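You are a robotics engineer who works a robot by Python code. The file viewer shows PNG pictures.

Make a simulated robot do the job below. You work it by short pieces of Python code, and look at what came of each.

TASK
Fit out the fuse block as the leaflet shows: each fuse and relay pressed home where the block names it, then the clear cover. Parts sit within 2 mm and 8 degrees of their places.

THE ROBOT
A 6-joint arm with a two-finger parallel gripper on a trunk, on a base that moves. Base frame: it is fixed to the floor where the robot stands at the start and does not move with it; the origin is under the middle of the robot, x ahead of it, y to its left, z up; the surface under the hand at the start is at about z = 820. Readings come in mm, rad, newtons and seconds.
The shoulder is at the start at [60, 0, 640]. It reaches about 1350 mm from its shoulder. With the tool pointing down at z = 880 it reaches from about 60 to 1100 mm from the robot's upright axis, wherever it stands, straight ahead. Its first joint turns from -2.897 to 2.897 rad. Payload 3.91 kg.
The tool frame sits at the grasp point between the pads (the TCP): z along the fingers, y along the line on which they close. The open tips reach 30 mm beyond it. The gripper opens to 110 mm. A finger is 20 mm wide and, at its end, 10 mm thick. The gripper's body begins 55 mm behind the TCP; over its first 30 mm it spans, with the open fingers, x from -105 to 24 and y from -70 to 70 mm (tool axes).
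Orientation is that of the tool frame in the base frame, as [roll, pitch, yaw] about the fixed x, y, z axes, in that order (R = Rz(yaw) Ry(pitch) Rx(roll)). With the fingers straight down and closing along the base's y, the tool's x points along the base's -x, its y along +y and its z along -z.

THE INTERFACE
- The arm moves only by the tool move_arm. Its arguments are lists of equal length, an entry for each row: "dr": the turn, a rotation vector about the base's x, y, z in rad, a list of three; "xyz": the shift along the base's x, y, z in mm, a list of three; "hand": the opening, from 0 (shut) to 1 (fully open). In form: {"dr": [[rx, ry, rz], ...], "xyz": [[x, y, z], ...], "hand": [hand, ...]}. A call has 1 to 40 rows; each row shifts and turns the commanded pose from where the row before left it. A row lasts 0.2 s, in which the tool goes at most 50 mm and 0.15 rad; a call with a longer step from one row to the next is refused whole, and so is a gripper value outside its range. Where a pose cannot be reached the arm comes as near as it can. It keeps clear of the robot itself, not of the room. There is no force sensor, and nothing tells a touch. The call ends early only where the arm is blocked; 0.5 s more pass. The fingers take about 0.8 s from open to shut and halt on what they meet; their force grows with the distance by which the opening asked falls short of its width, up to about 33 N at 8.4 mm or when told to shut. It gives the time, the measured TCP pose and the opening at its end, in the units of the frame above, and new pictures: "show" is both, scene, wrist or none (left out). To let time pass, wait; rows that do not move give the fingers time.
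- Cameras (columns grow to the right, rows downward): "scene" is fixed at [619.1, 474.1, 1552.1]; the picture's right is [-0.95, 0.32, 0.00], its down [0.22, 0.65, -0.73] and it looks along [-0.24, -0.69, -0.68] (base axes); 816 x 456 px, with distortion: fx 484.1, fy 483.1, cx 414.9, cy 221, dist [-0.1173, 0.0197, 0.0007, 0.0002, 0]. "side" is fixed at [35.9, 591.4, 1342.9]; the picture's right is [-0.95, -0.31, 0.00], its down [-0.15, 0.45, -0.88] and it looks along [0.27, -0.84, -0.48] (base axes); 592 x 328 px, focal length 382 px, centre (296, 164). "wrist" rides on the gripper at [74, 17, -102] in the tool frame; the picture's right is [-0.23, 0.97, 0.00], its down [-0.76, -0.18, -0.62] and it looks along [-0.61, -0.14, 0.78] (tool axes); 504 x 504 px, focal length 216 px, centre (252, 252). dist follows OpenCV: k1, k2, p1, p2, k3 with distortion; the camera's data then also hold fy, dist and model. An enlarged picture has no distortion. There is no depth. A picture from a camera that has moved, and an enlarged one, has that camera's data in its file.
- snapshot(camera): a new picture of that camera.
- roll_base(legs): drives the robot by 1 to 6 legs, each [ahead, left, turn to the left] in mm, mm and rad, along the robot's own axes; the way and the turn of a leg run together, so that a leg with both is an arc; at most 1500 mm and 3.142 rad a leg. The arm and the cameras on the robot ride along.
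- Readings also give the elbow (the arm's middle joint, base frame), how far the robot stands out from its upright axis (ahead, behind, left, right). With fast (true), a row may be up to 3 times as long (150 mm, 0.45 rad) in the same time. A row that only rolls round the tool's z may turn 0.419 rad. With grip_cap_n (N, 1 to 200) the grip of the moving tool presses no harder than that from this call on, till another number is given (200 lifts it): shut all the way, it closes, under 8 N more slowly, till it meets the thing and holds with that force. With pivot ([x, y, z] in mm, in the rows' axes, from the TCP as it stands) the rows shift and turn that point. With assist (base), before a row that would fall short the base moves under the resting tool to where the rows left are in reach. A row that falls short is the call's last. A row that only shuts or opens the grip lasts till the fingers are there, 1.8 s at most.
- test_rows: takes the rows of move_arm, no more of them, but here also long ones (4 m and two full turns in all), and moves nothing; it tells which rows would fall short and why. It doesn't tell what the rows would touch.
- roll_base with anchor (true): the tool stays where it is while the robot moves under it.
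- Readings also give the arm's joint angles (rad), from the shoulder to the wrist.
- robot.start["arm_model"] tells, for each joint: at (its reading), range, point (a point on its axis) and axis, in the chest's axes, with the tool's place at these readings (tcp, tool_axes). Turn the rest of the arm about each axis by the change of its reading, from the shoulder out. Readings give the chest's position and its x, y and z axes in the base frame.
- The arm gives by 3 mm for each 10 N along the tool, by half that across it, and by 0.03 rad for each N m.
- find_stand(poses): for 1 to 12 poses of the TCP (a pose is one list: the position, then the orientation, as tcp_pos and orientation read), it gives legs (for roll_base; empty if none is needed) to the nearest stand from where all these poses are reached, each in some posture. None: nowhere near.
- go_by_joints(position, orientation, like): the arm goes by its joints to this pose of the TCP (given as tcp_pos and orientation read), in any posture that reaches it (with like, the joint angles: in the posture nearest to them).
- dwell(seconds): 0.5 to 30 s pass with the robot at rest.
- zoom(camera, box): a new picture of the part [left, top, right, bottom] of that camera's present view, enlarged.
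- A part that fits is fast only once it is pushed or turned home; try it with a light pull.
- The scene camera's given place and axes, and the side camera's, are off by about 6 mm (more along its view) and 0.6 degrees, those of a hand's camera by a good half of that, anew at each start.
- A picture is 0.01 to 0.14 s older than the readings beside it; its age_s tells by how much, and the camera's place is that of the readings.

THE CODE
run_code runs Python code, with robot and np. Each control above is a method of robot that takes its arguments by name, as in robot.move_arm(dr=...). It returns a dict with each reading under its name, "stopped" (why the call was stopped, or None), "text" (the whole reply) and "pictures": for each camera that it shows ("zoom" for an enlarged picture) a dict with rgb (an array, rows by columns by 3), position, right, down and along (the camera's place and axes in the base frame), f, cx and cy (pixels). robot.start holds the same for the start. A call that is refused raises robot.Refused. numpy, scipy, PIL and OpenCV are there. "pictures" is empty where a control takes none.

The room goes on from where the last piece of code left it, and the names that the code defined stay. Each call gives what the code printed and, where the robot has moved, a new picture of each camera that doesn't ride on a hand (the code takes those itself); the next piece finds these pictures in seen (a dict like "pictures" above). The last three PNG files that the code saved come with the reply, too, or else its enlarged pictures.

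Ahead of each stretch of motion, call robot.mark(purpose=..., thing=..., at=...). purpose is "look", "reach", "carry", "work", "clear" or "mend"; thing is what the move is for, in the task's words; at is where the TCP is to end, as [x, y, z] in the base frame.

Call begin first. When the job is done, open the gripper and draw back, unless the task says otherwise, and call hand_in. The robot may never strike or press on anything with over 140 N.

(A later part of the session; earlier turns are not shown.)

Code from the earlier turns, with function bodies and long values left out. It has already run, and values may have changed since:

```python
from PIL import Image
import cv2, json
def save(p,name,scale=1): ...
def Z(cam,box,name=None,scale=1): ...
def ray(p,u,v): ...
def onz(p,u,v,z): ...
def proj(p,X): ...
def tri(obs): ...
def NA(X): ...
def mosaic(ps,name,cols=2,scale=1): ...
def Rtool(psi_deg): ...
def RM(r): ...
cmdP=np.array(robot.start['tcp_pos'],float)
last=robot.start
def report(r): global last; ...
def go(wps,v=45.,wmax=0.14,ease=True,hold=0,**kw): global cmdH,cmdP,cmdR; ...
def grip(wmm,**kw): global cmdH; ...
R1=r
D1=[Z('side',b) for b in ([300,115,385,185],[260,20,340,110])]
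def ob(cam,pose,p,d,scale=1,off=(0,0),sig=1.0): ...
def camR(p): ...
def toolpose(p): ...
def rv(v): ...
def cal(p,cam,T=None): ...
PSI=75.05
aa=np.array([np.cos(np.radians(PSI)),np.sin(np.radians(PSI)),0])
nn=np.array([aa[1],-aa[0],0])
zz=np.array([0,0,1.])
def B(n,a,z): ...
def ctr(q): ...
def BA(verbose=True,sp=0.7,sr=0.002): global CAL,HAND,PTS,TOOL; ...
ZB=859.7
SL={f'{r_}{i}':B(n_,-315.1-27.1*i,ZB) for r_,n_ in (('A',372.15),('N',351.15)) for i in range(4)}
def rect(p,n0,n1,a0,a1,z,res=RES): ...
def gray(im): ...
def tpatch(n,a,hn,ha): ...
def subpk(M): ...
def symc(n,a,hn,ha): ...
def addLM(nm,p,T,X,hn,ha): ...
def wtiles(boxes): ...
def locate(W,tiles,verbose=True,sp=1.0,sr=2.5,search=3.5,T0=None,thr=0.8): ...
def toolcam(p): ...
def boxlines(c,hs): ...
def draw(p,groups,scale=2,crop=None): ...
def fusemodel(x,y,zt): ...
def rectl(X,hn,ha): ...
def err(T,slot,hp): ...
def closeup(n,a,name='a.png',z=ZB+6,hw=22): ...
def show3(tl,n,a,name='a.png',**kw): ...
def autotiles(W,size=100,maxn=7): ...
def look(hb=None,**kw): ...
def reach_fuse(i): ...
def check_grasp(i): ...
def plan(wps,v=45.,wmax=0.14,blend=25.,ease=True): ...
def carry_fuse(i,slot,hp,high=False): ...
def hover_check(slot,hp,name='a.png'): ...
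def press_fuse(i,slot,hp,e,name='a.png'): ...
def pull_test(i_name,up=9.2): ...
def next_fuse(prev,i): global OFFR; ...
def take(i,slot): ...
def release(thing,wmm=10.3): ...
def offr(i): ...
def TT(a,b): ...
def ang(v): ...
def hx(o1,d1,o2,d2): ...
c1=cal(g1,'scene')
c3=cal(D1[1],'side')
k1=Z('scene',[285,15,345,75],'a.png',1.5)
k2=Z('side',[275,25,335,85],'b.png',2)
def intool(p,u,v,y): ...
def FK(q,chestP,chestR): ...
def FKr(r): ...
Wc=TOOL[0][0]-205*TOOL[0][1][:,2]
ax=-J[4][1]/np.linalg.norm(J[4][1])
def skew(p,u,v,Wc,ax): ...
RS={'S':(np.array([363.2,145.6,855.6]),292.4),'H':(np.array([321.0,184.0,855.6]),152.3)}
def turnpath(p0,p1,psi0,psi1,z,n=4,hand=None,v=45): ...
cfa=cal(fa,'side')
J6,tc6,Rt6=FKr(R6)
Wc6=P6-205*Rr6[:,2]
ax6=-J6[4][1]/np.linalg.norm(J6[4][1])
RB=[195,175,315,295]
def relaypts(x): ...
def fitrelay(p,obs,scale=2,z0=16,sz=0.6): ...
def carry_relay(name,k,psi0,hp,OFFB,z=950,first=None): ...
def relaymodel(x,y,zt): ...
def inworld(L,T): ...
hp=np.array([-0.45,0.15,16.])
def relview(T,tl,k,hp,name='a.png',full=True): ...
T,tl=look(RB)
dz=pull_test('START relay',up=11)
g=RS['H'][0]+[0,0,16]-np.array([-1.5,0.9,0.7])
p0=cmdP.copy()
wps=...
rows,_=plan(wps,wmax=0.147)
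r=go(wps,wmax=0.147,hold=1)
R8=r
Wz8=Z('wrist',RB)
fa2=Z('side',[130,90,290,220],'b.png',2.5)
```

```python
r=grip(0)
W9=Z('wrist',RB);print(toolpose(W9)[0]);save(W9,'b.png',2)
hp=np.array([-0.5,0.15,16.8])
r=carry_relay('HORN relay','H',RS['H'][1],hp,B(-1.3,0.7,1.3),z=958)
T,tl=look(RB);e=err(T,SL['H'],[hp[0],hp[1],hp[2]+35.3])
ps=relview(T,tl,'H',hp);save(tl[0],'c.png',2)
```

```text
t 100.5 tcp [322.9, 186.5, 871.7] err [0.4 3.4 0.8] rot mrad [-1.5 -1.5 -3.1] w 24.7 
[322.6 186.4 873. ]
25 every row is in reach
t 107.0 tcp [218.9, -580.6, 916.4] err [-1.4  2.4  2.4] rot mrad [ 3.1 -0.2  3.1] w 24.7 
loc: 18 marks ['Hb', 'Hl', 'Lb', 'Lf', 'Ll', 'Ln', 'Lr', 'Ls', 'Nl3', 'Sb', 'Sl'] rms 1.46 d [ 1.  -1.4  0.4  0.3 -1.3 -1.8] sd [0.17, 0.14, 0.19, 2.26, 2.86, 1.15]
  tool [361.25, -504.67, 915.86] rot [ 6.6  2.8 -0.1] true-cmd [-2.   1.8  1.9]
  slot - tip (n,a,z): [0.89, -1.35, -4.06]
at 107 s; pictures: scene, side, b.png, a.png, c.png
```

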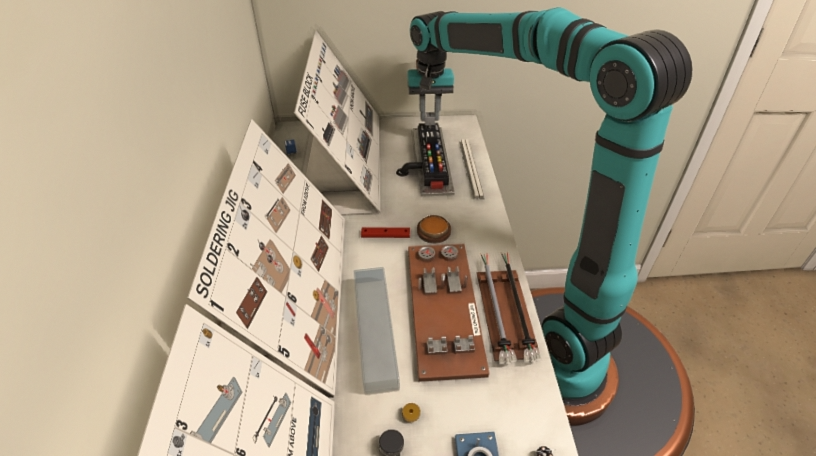

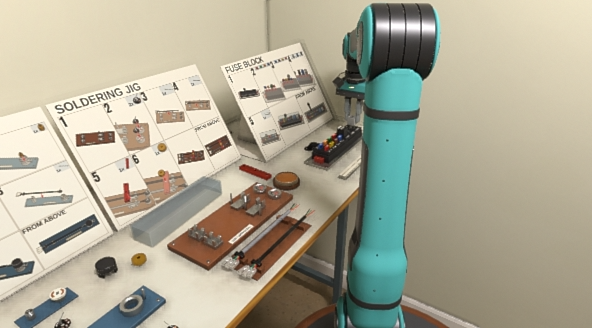

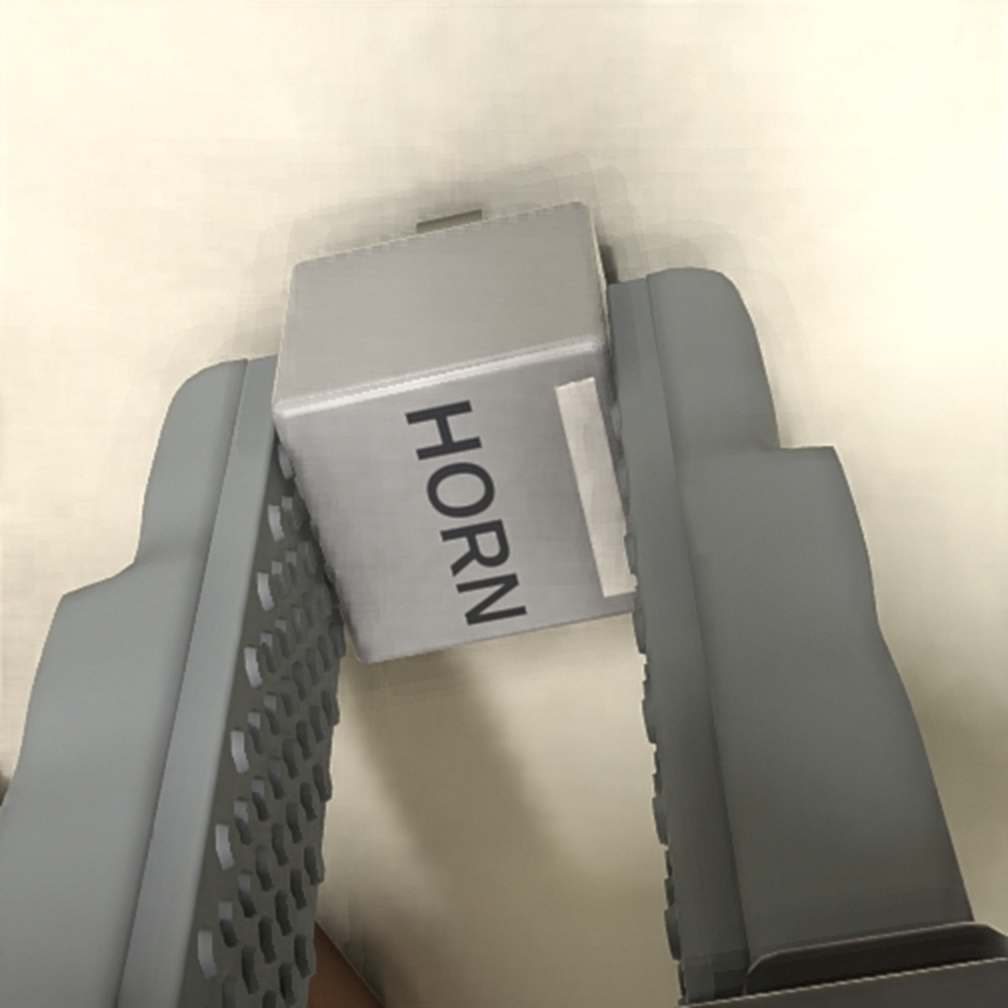

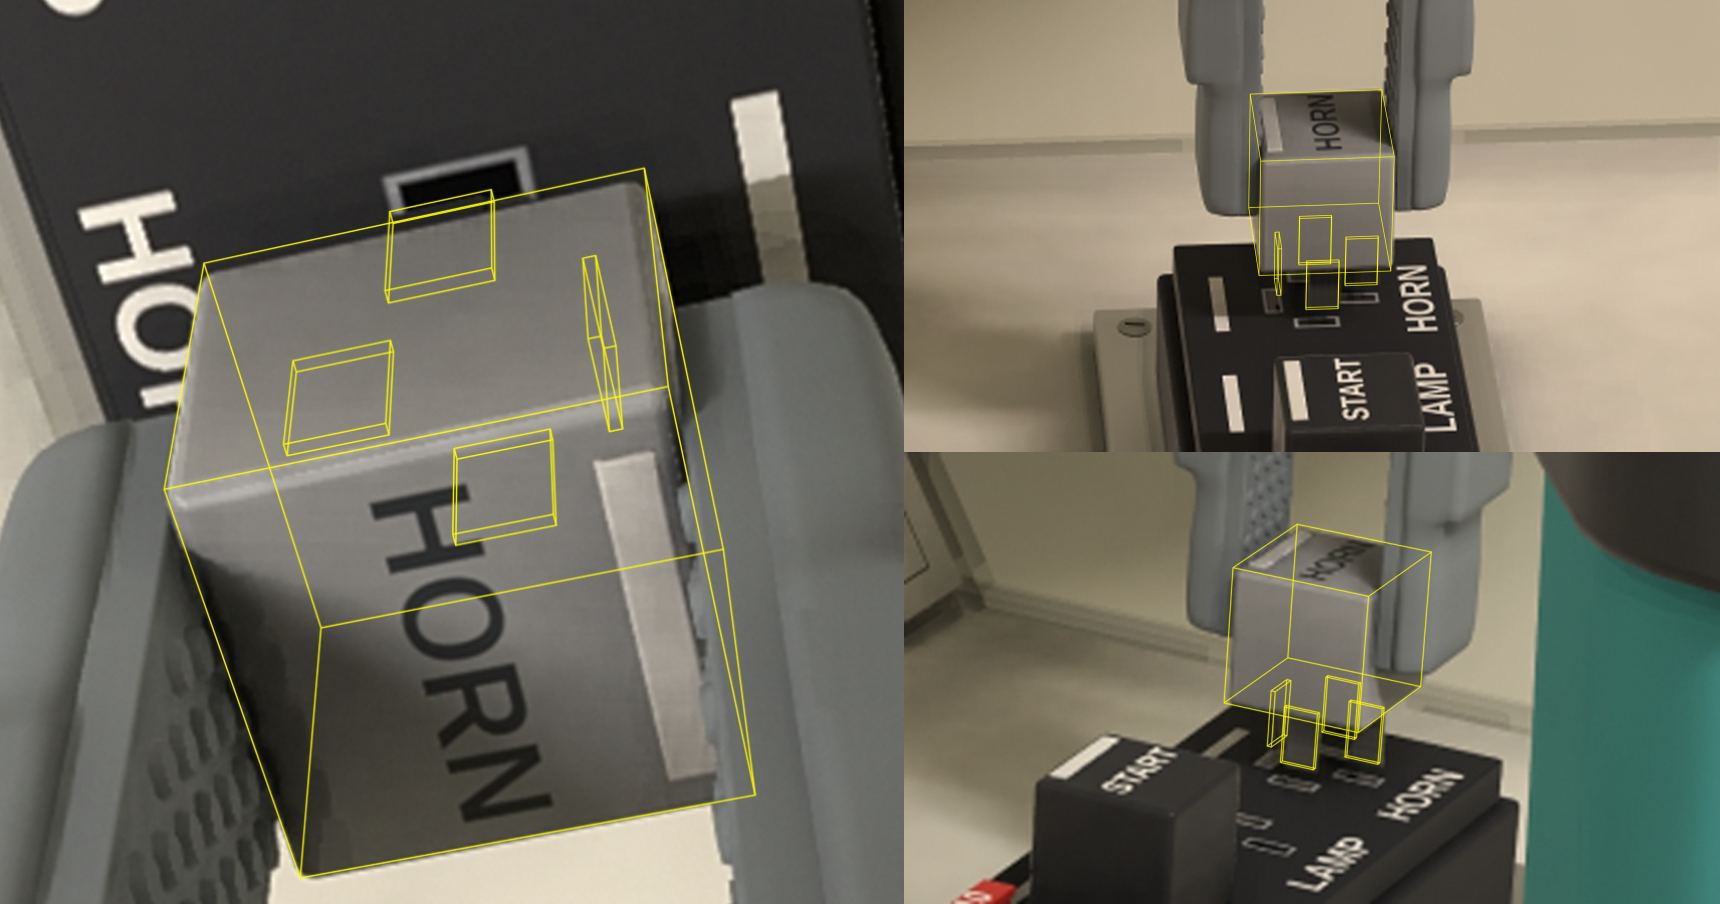

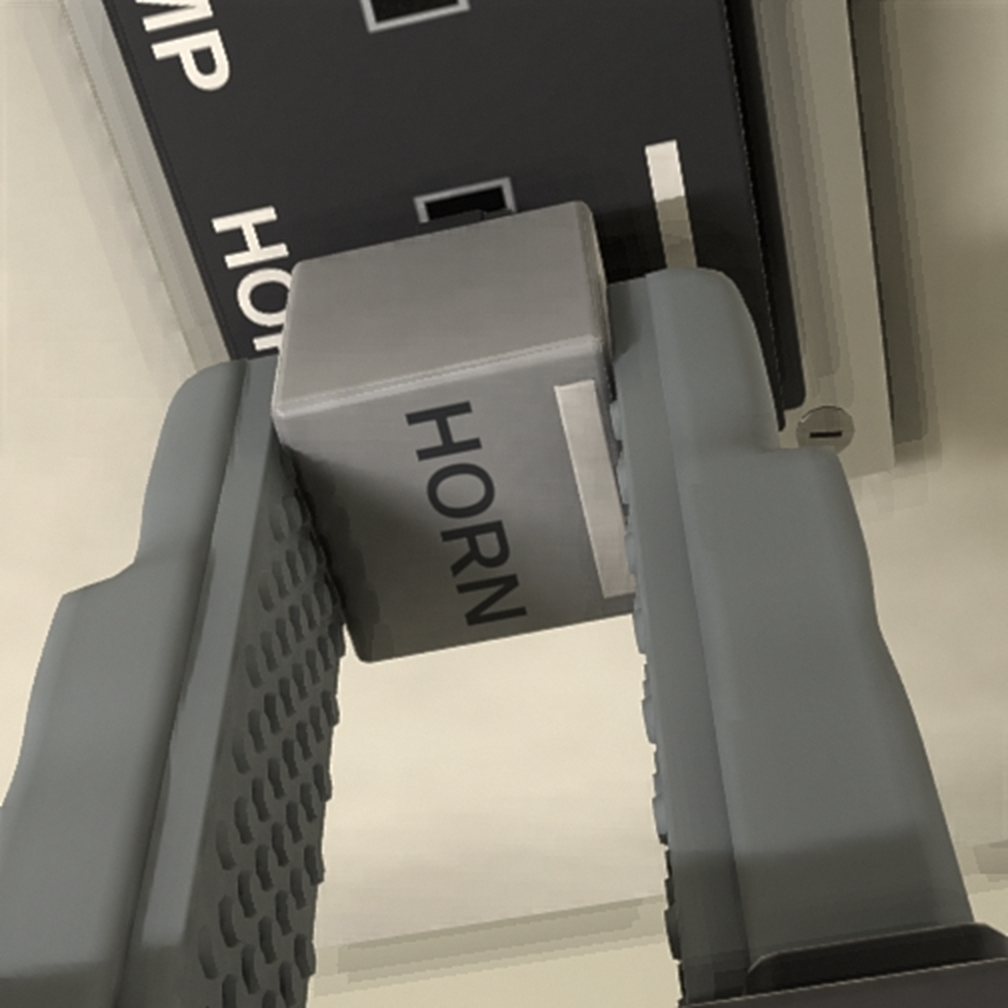

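```python
hp=np.array([-1.0,0.1,16.8])
r=go([(cmdP+B(0.85,-0.8,-2.0),None,None,1.6)],ease=False,hold=1)
T,tl=look(RB);e=err(T,SL['H'],[hp[0],hp[1],hp[2]+35.3])
ps=relview(T,tl,'H',hp)
print('slot seen',NA(SL['H']))
```

```text
t 107.7 tcp [218.5, -581.3, 913.2] err [-2.4  2.7  1.2] rot mrad [5.5 1.2 3.1] w 24.7 
loc: 15 marks ['Hb', 'Hl', 'Lb', 'Lf', 'Ll', 'Ln', 'Lr', 'Ls', 'Nl3', 'Sb'] rms 1.48 d [ 0.4  0.1  0.2  1.2 -1.2  0.3] sd [0.17, 0.16, 0.23, 2.52, 2.82, 1.16]
  tool [362.54, -506.09, 912.92] rot [8.3 1.5 0.3] true-cmd [-1.5  1.1  0.9]
  slot - tip (n,a,z): [-0.39, 0.46, -1.11]
slot seen [ 362.1 -506.2  859.7]
at 108 s; pictures: scene, side, a.png
```

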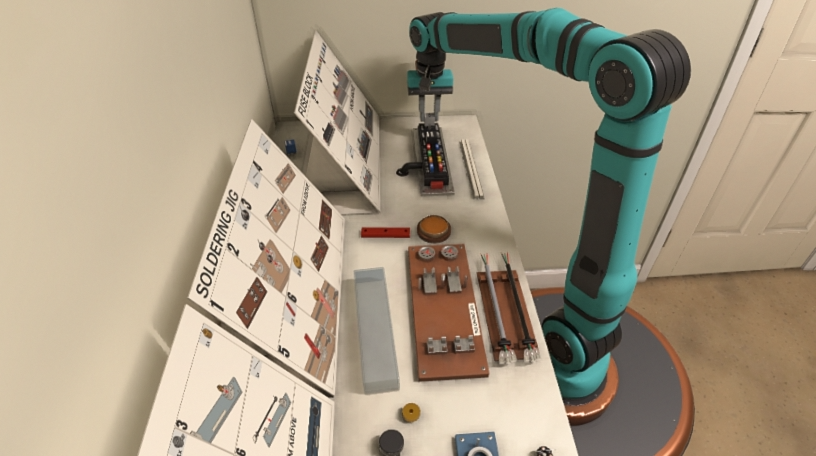

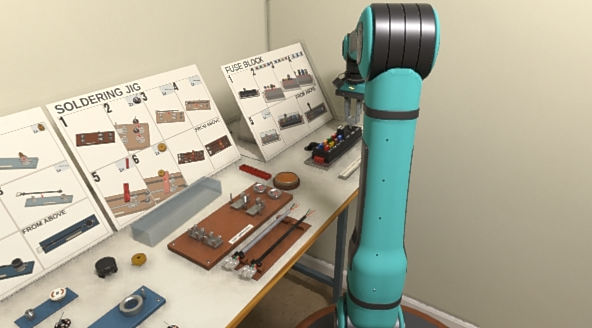

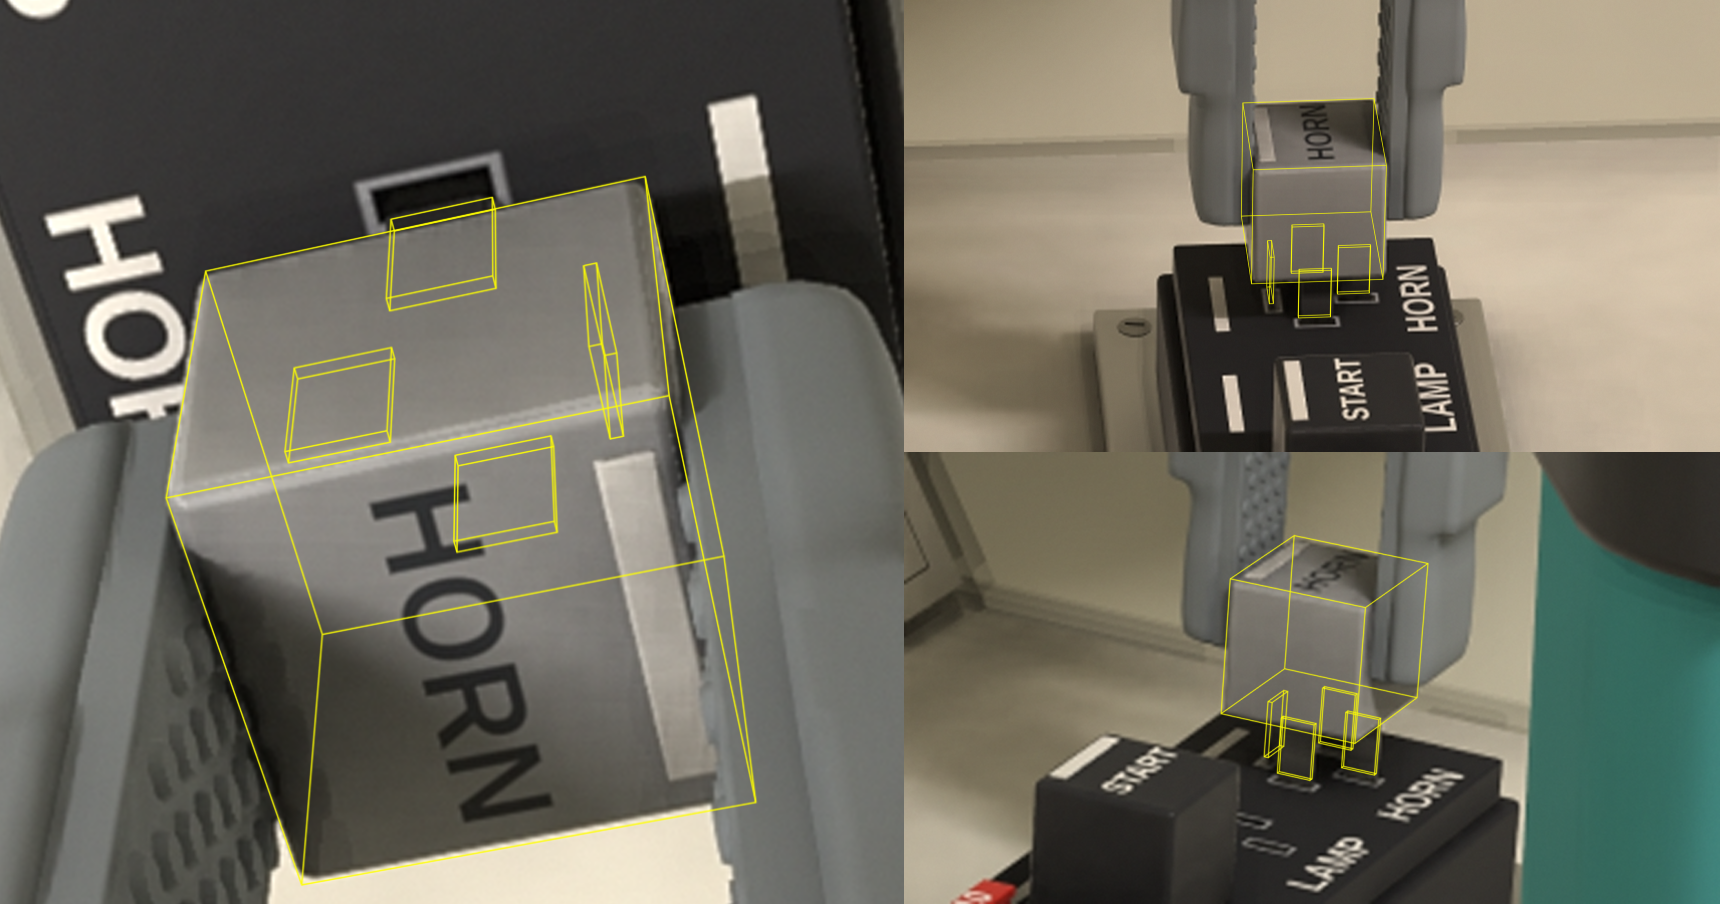

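```python
robot.mark(purpose='work',thing='HORN relay',at=(SL['H']+[0,0,41.8]).tolist())
p0=cmdP+B(-0.35,0.4,0)
r=go([(p0+[0,0,-0.4],None,None,0.6),(p0+[0,0,-1.1-10.4-9],None,None,3.)],ease=False,hold=1)
T,tl=look(RB);e=err(T,SL['H'],[hp[0],hp[1],hp[2]+25])
ps=relview(T,tl,'H',hp,full=False);TH=T
WH=robot.snapshot(camera='wrist')['pictures']['wrist'];save(WH,'b.png',2)
```

```text
t 109.5 tcp [219.0, -581.0, 900.7] err [-1.6  2.5  9.2] rot mrad [ 6.4 -3.3  2.1] w 24.7 
loc: 15 marks ['Al3', 'Hl', 'Lb', 'Lf', 'Ll', 'Ln', 'Lr', 'Ls', 'Nl3', 'Sb'] rms 1.50 d [ 0.1  0.3 -0.5  0.9 -1.   0.2] sd [0.13, 0.12, 0.2, 2.38, 2.63, 1.16]
  tool [362.38, -505.11, 901.6] rot [ 8.1 -2.1  2.2] true-cmd [-1.3  1.7 10.1]
  slot - tip (n,a,z): [-0.42, -0.47, -0.09]
at 110 s; pictures: scene, side, a.png, b.png
```

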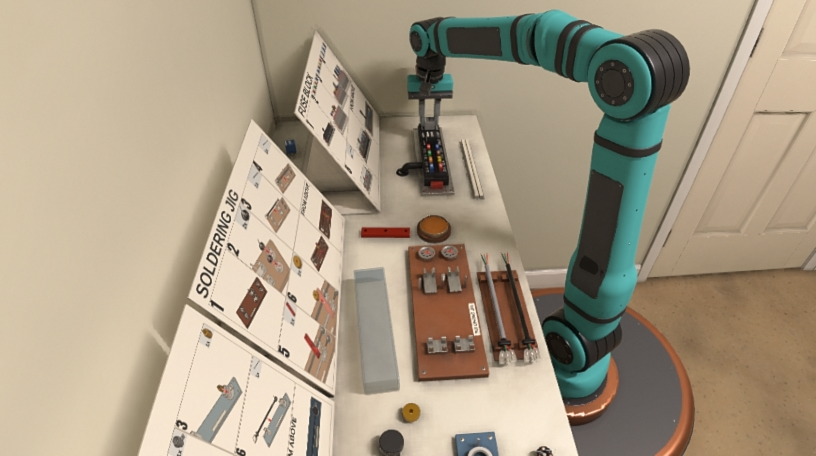

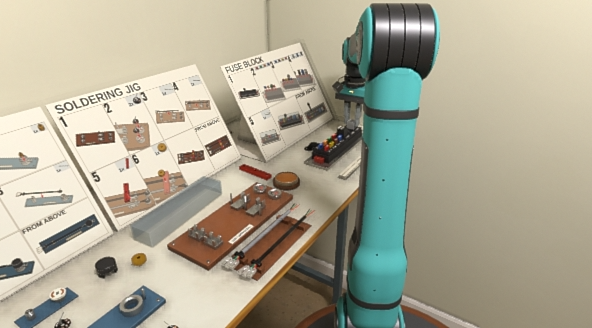

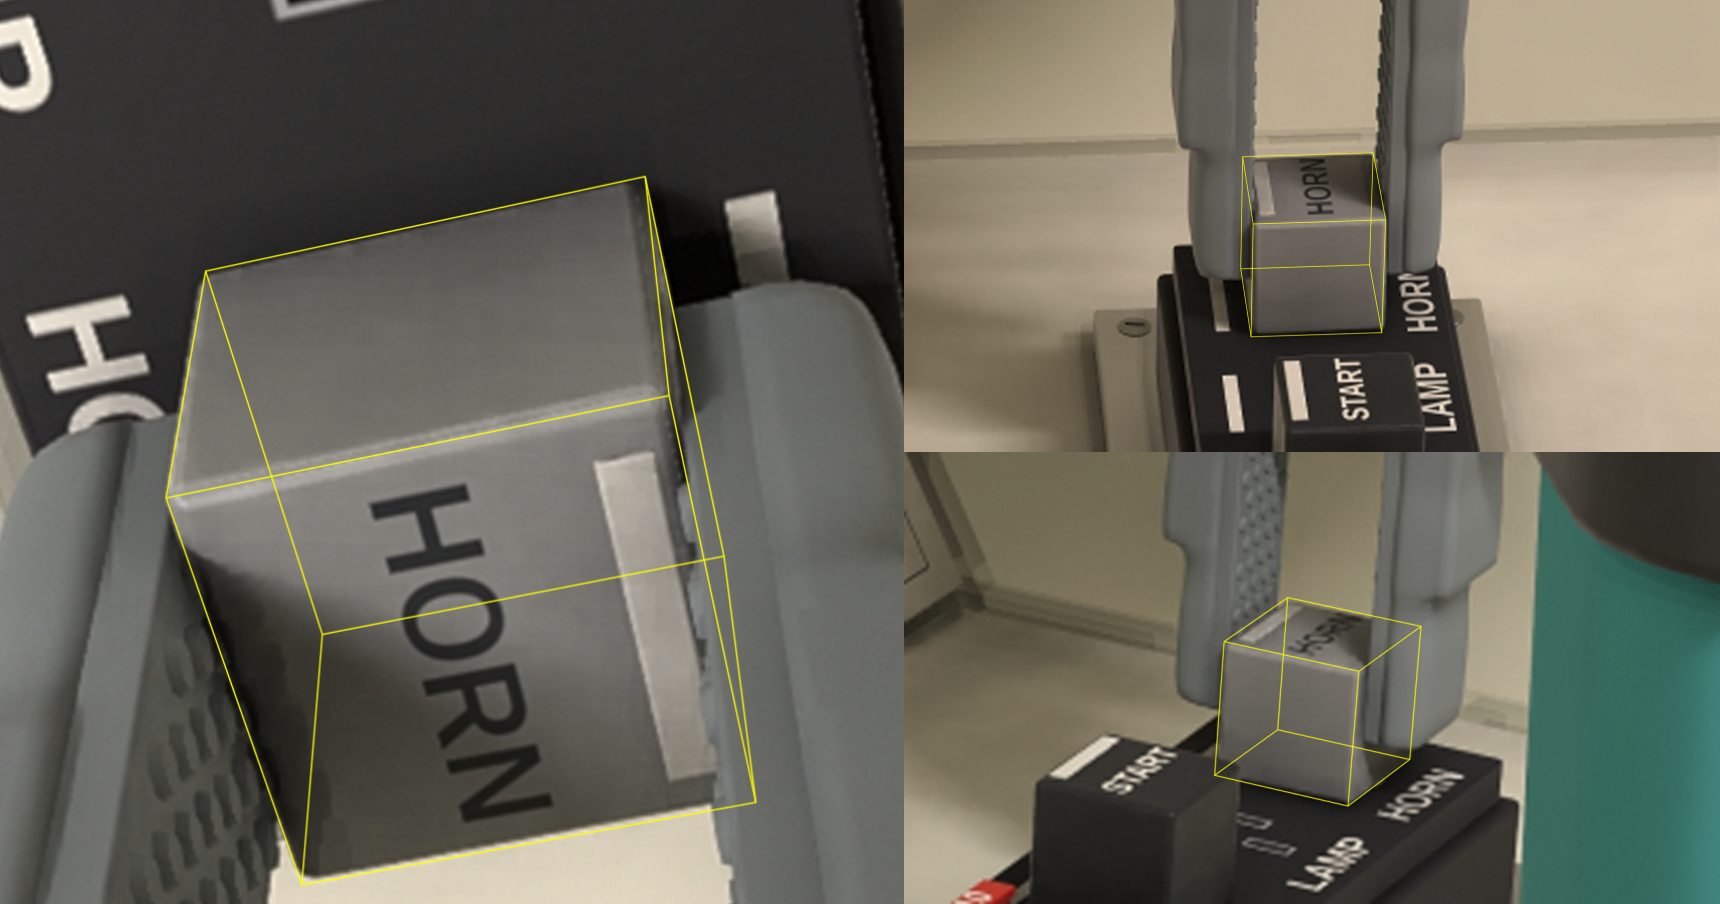

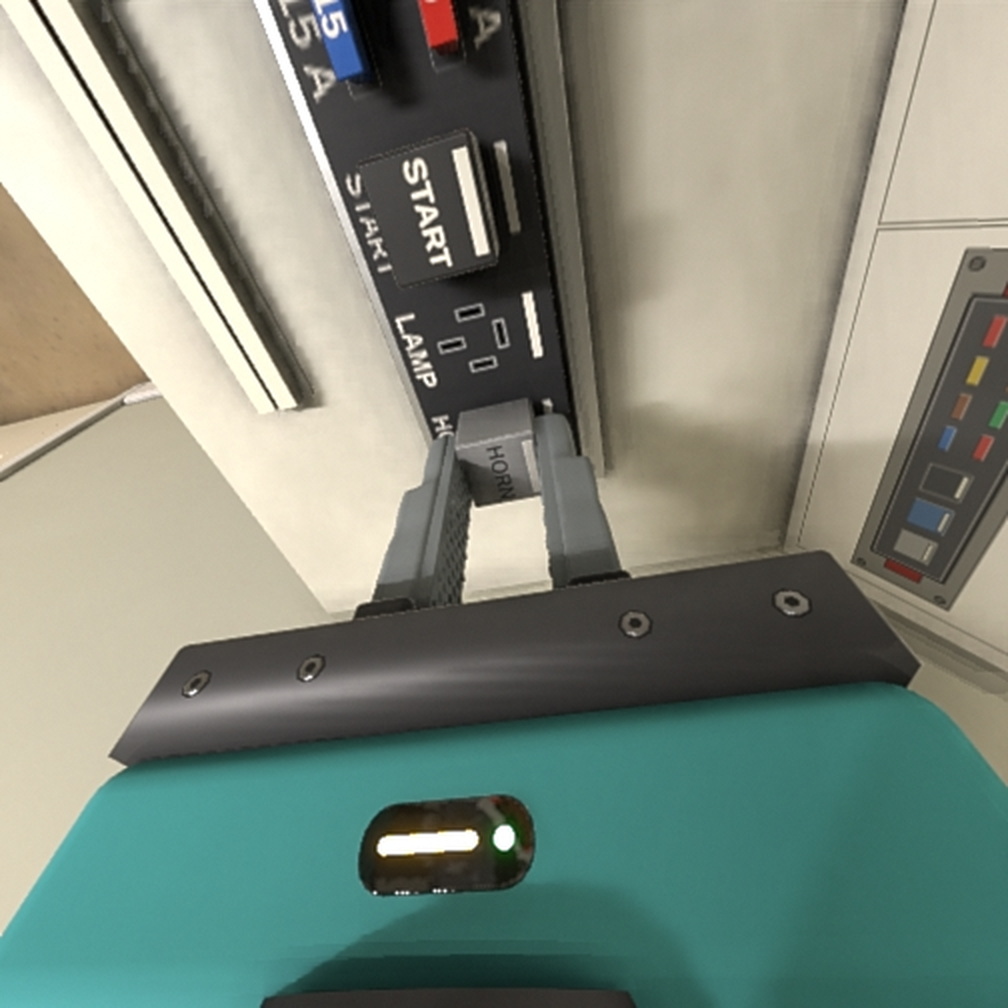

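```python
RH=r
dz=pull_test('HORN relay',up=11)
assert dz<1.0
release('HORN relay',38)
def arm_at(r,T):
    J,_,_=FKr(r);return T[0]-205*T[1][:,2],-J[4][1]/np.linalg.norm(J[4][1])
def support(p,u,v,Wc,ax):
    o,d=ray(p,u,v);t=np.linalg.lstsq(np.stack([ax,-d],1),o-Wc,rcond=None)[0];w_=o+t[1]*d-(Wc+t[0]*ax)
    up=zz-ax*(ax@zz);up/=np.linalg.norm(up);lat=np.cross(ax,up)
    return np.round([t[0],np.linalg.norm(w_),np.degrees(np.arctan2(w_@lat,w_@up))],1)
W1c,ax1=arm_at(R1,TOOL[1])
for u,v in((600,0),(700,45),(800,85),(900,123),(990,158)): print('p1',support(c3,u/2,v/2,W1c,ax1))
for u,v in((1100,78),(1200,588)): print('p6',support(cfa,u/2.5,v/2.5,Wc6,ax6))
print('p0',support(c1,1200/2,177/2,Wc,ax))
W8c,ax8=arm_at(R8,toolpose(Wz8));c8=cal(fa2,'side')
for u,v in((1000,188),(1200,113),(1100,533),(1300,452)): print('p8',support(c8,u/2.5,v/2.5,W8c,ax8))
lg=Z('side',[270,150,430,328],'a.png',2.5);sg=Z('scene',[470,200,730,440],'b.png',1.7)
save(D1[1],'c.png',2.5)
```

```text
t 110.4 tcp [219.1, -581.1, 900.7] err [-1.5  2.4 -1.8] rot mrad [ 6.6 -2.4  2.1] w 24.7 
  rose under the pull by 0.0
t 111.1 tcp [219.3, -580.9, 903.5] err [-1.3  2.6  1. ] rot mrad [-2.   4.2  2.1] w 37.7 
p1 [ 78.2  41.6 159.5]
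p1 [140.9  43.3 159.2]
p1 [195.4  43.7 159.2]
p1 [243.8  43.6 159.2]
p1 [283.4  43.7 159.2]
p6 [126.   42.1 -16. ]
p6 [120.1  41.9 155.7]
p0 [113.   42.6 158.2]
p8 [107.8  40.2 -23.4]
p8 [157.3  38.8 -23.6]
p8 [ 97.9  41.8 148.2]
p8 [148.1  42.9 148.1]
at 111 s; pictures: scene, side, a.png, b.png, c.png
```

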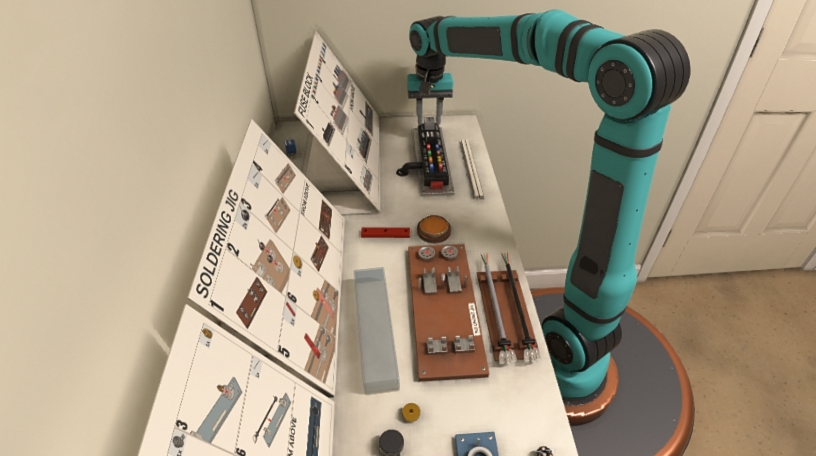

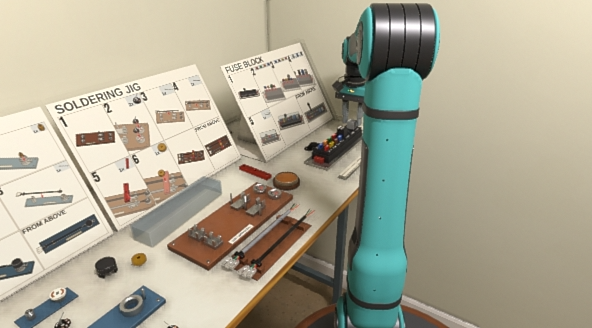

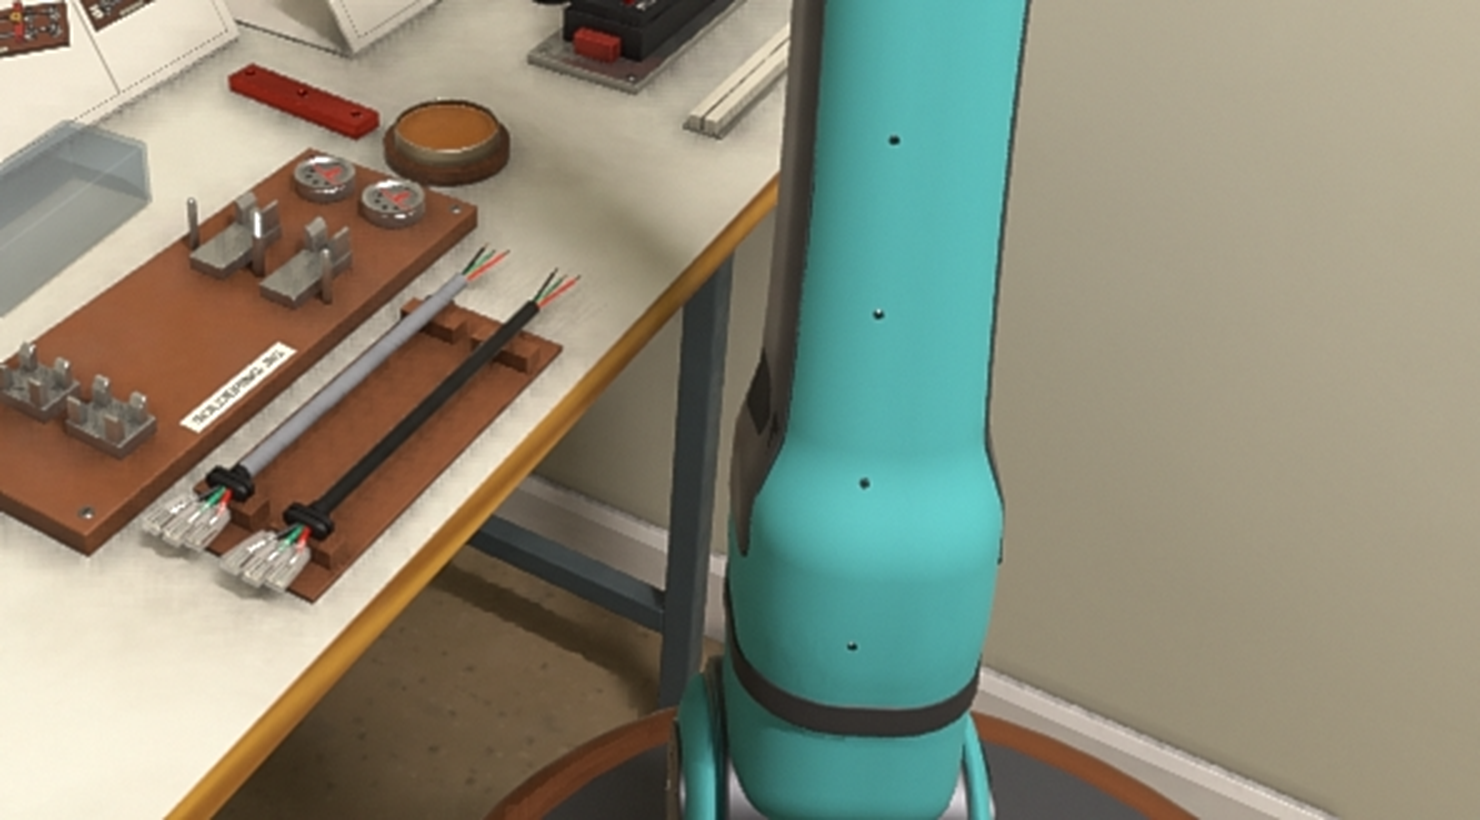

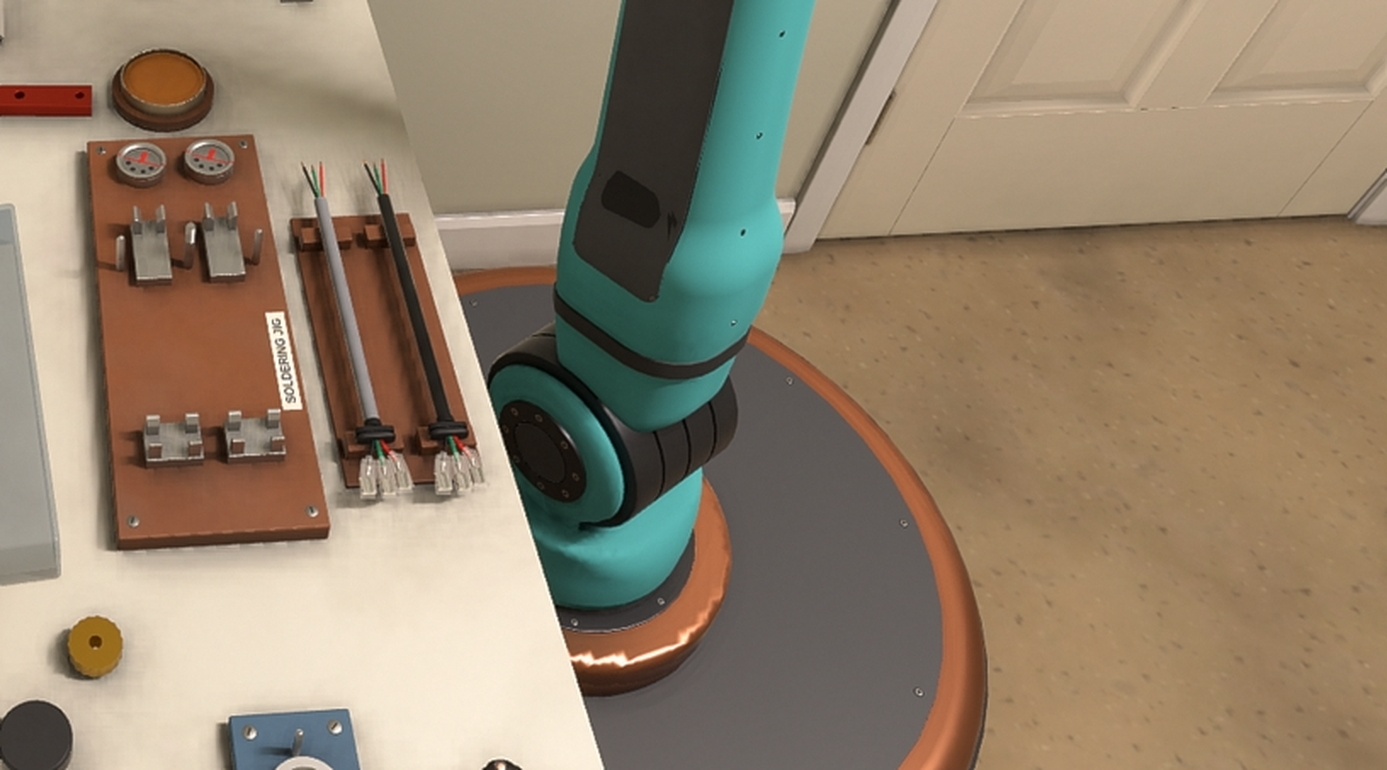

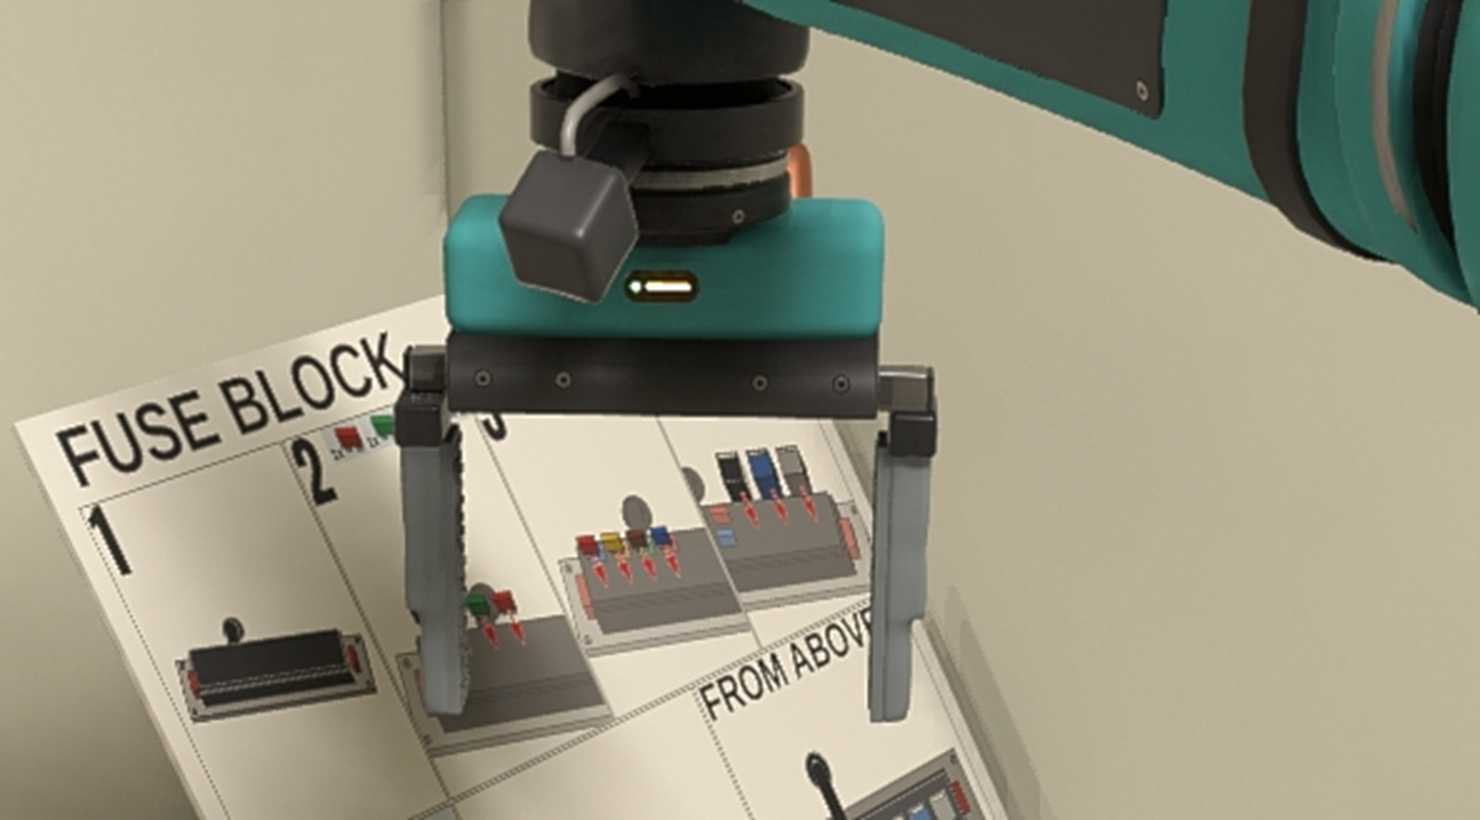

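```python
clg=cal(lg,'side');csg=cal(sg,'scene')
def ona(p,u,v,a):
    o,d=ray(p,u,v);return NA(o+d*(a-o@aa)/(d@aa))
def onn(p,u,v,n):
    o,d=ray(p,u,v);return NA(o+d*(n-o@nn)/(d@nn))
for a in(-540,-570,-600): print('leg',a,ona(clg,684/2.5,330/2.5,a),ona(clg,714/2.5,300/2.5,a),ona(clg,730/2.5,280/2.5,a),ona(clg,662/2.5,690/2.5,a))
print('skirting foot',NA(onz(csg,500/1.7,268/1.7,0)),NA(onz(csg,800/1.7,250/1.7,0)),NA(onz(csg,1000/1.7,230/1.7,0)))
print('table edge top',NA(onz(csg,367/1.7,0,820)),NA(onz(csg,603/1.7,765/1.7,820)),NA(onz(clg,165/2.5,818/2.5,820)),'bottom',onn(clg,215/2.5,818/2.5,213))
print('chest',NA(last['chest position']),last['joint angles'])
# upper arm's thickness near table height
Jc,_,_=FKr(last);Sh=Jc[1][0];up_=(Jc[3][0]-Sh);up_/=np.linalg.norm(up_)
def sup2(p,u,v):
    o,d=ray(p,u,v);t=np.linalg.lstsq(np.stack([up_,-d],1),o-Sh,rcond=None)[0];w_=o+t[1]*d-(Sh+t[0]*up_)
    lat=Jc[1][1];fw=np.cross(lat,up_);return np.round([t[0],np.linalg.norm(w_),np.degrees(np.arctan2(w_@lat,w_@fw))],1)
for u,v in((555,300),(560,240),(575,185),(597,140),(610,60),(770,285),(783,235),(780,185),(795,90)): print(sup2(csg,u/1.7,v/1.7),end=' ')
print()
for u,v in((727,580),(735,430),(765,350),(1003,520),(985,440),(1000,250)): print(sup2(clg,u/2.5,v/2.5),end=' ')
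print()
X,e_=tri([(cal(k1,'scene'),626/1.5,180/1.5),(cal(k2,'side'),533/2,194/2)]);print('leaf TR',NA(X),e_)
# wrist housing and gripper body
print('body',[np.round(TOOL[1][1].T@(lambda o,d:o+d*((TOOL[1][0]+TOOL[1][1]@[x,0,0]-o)@TOOL[1][1][:,0])/(d@TOOL[1][1][:,0])-TOOL[1][0])(*ray(c3,u/2.5,v/2.5)),1) for u,v,x in((445,250,20),(884,250,20),(460,228,20),(447,400,23),(877,415,23),(530,30,0),(808,30,0))])
lat=J6[5][1]
def inpl(p,u,v,off): 
    o,d=ray(p,u,v);Pn=Wc6+off*lat;return o+d*((Pn-o)@lat)/(d@lat)-Pn
print('lat',lat)
for off in(25,35,-35): print(off,[round(np.linalg.norm(inpl(cfa,u/2.5,v/2.5,off)),1) for u,v in((112,600),(140,700),(670,620),(200,770))])
print('cap centre',[np.round(inpl(cfa,383/2.5,647/2.5,off),1) for off in(40,45,50,-45)])
```

```text
leg -540 [ 406.1 -540.   438. ] [ 380.4 -540.   479.3] [ 367.3 -540.   504.6] [ 404.9 -540.     7.6]
leg -570 [ 420.1 -570.   413.7] [ 393.6 -570.   456.1] [ 380.3 -570.   482.1] [ 418.9 -570.   -28.2]
leg -600 [ 434.1 -600.   389.4] [ 406.9 -600.   432.9] [ 393.2 -600.   459.6] [ 432.8 -600.   -63.9]
skirting foot [-155.2 -632.8    0. ] [-582.6 -639.4    0. ] [-881.6 -658.3    0. ]
table edge top [ 211.4 -246.3  820. ] [211.  335.1 820. ] [209.8 287.3 820. ] bottom [213.  259.9 789.3]
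chest [ 59.   13.6 639.1] [1.304, 0.031, 0.0, 1.847, -0.003, 1.264, 0.527]
[93.1 52.3 35.2] [151.4  56.3  35.5] [202.8  53.3  35.2] [243.7  45.1  34.6] [308.5  46.6  34.7] [ 161.8   77.1 -154.5] [ 205.8   75.6 -154.4] [ 243.4   65.7 -153.6] [ 315.4   58.7 -153.1] 
[127.7  55.   82.8] [207.6  56.   82.9] [248.5  45.6  82. ] [ 182.6   60.4 -107.1] [ 219.6   48.9 -106.1] [ 308.9   45.2 -105.8] 
leaf TR [ 646.2 -631.3 1085.4] [0.1 0.1]
body [array([ 20. ,  55.1, -95.3]), array([ 20. , -56. , -96.7]), array([  20. ,   51.1, -100.8]), array([ 23. ,  55.4, -58.2]), array([ 23. , -55.4, -56. ]), array([   0. ,   34.3, -145.6]), array([   0. ,  -35.6, -146.3])]
lat [-0.4  0.9 -0. ]
25 [np.float64(44.1), np.float64(46.0), np.float64(41.0), np.float64(46.5)]
35 [np.float64(41.8), np.float64(42.0), np.float64(41.5), np.float64(41.5)]
-35 [np.float64(65.5), np.float64(74.2), np.float64(48.8), np.float64(78.4)]
cap centre [array([ 1.5,  0.7, -2.9]), array([ 0.7,  0.3, -0.6]), array([-0.2, -0.1,  1.6]), array([ 16.5,   7.9, -41.9])]
at 111 s; pictures: none, as the robot has not moved
```

```python
for nm,r_ in(('pressed',RH),('free',last)):
    J_,tc_,_=FKr(r_);print(nm,r_['joint angles'],'FK',tc_,'read',r_['tcp_pos'],'elbow',r_['elbow'],r_['chest position'],r_['chest axes'][2])
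print(cmdP)
Z('scene',[300,165,390,225],'a.png',2);Z('side',[228,125,290,170],'b.png',2.5);Z('scene',[245,60,330,150],'c.png',2)
```

```text
pressed [1.306, 0.035, 0.0, 1.847, 0.005, 1.264, 0.524] FK [ 217.7 -580.2  902.6] read [219.0, -581.0, 900.7] elbow [78.9, -66.6, 1232.1] [61.3, -0.9, 639.5] [0.0011, -0.0007, 1.0]
free [1.304, 0.031, 0.0, 1.847, -0.003, 1.264, 0.527] FK [ 216.3 -580.9  903.7] read [219.3, -580.9, 903.5] elbow [74.3, -61.8, 1229.3] [60.5, -2.1, 639.1] [0.0015, -0.0022, 1.0]
[ 220.6 -583.5  902.5]
at 111 s; pictures: a.png, b.png, c.png
```

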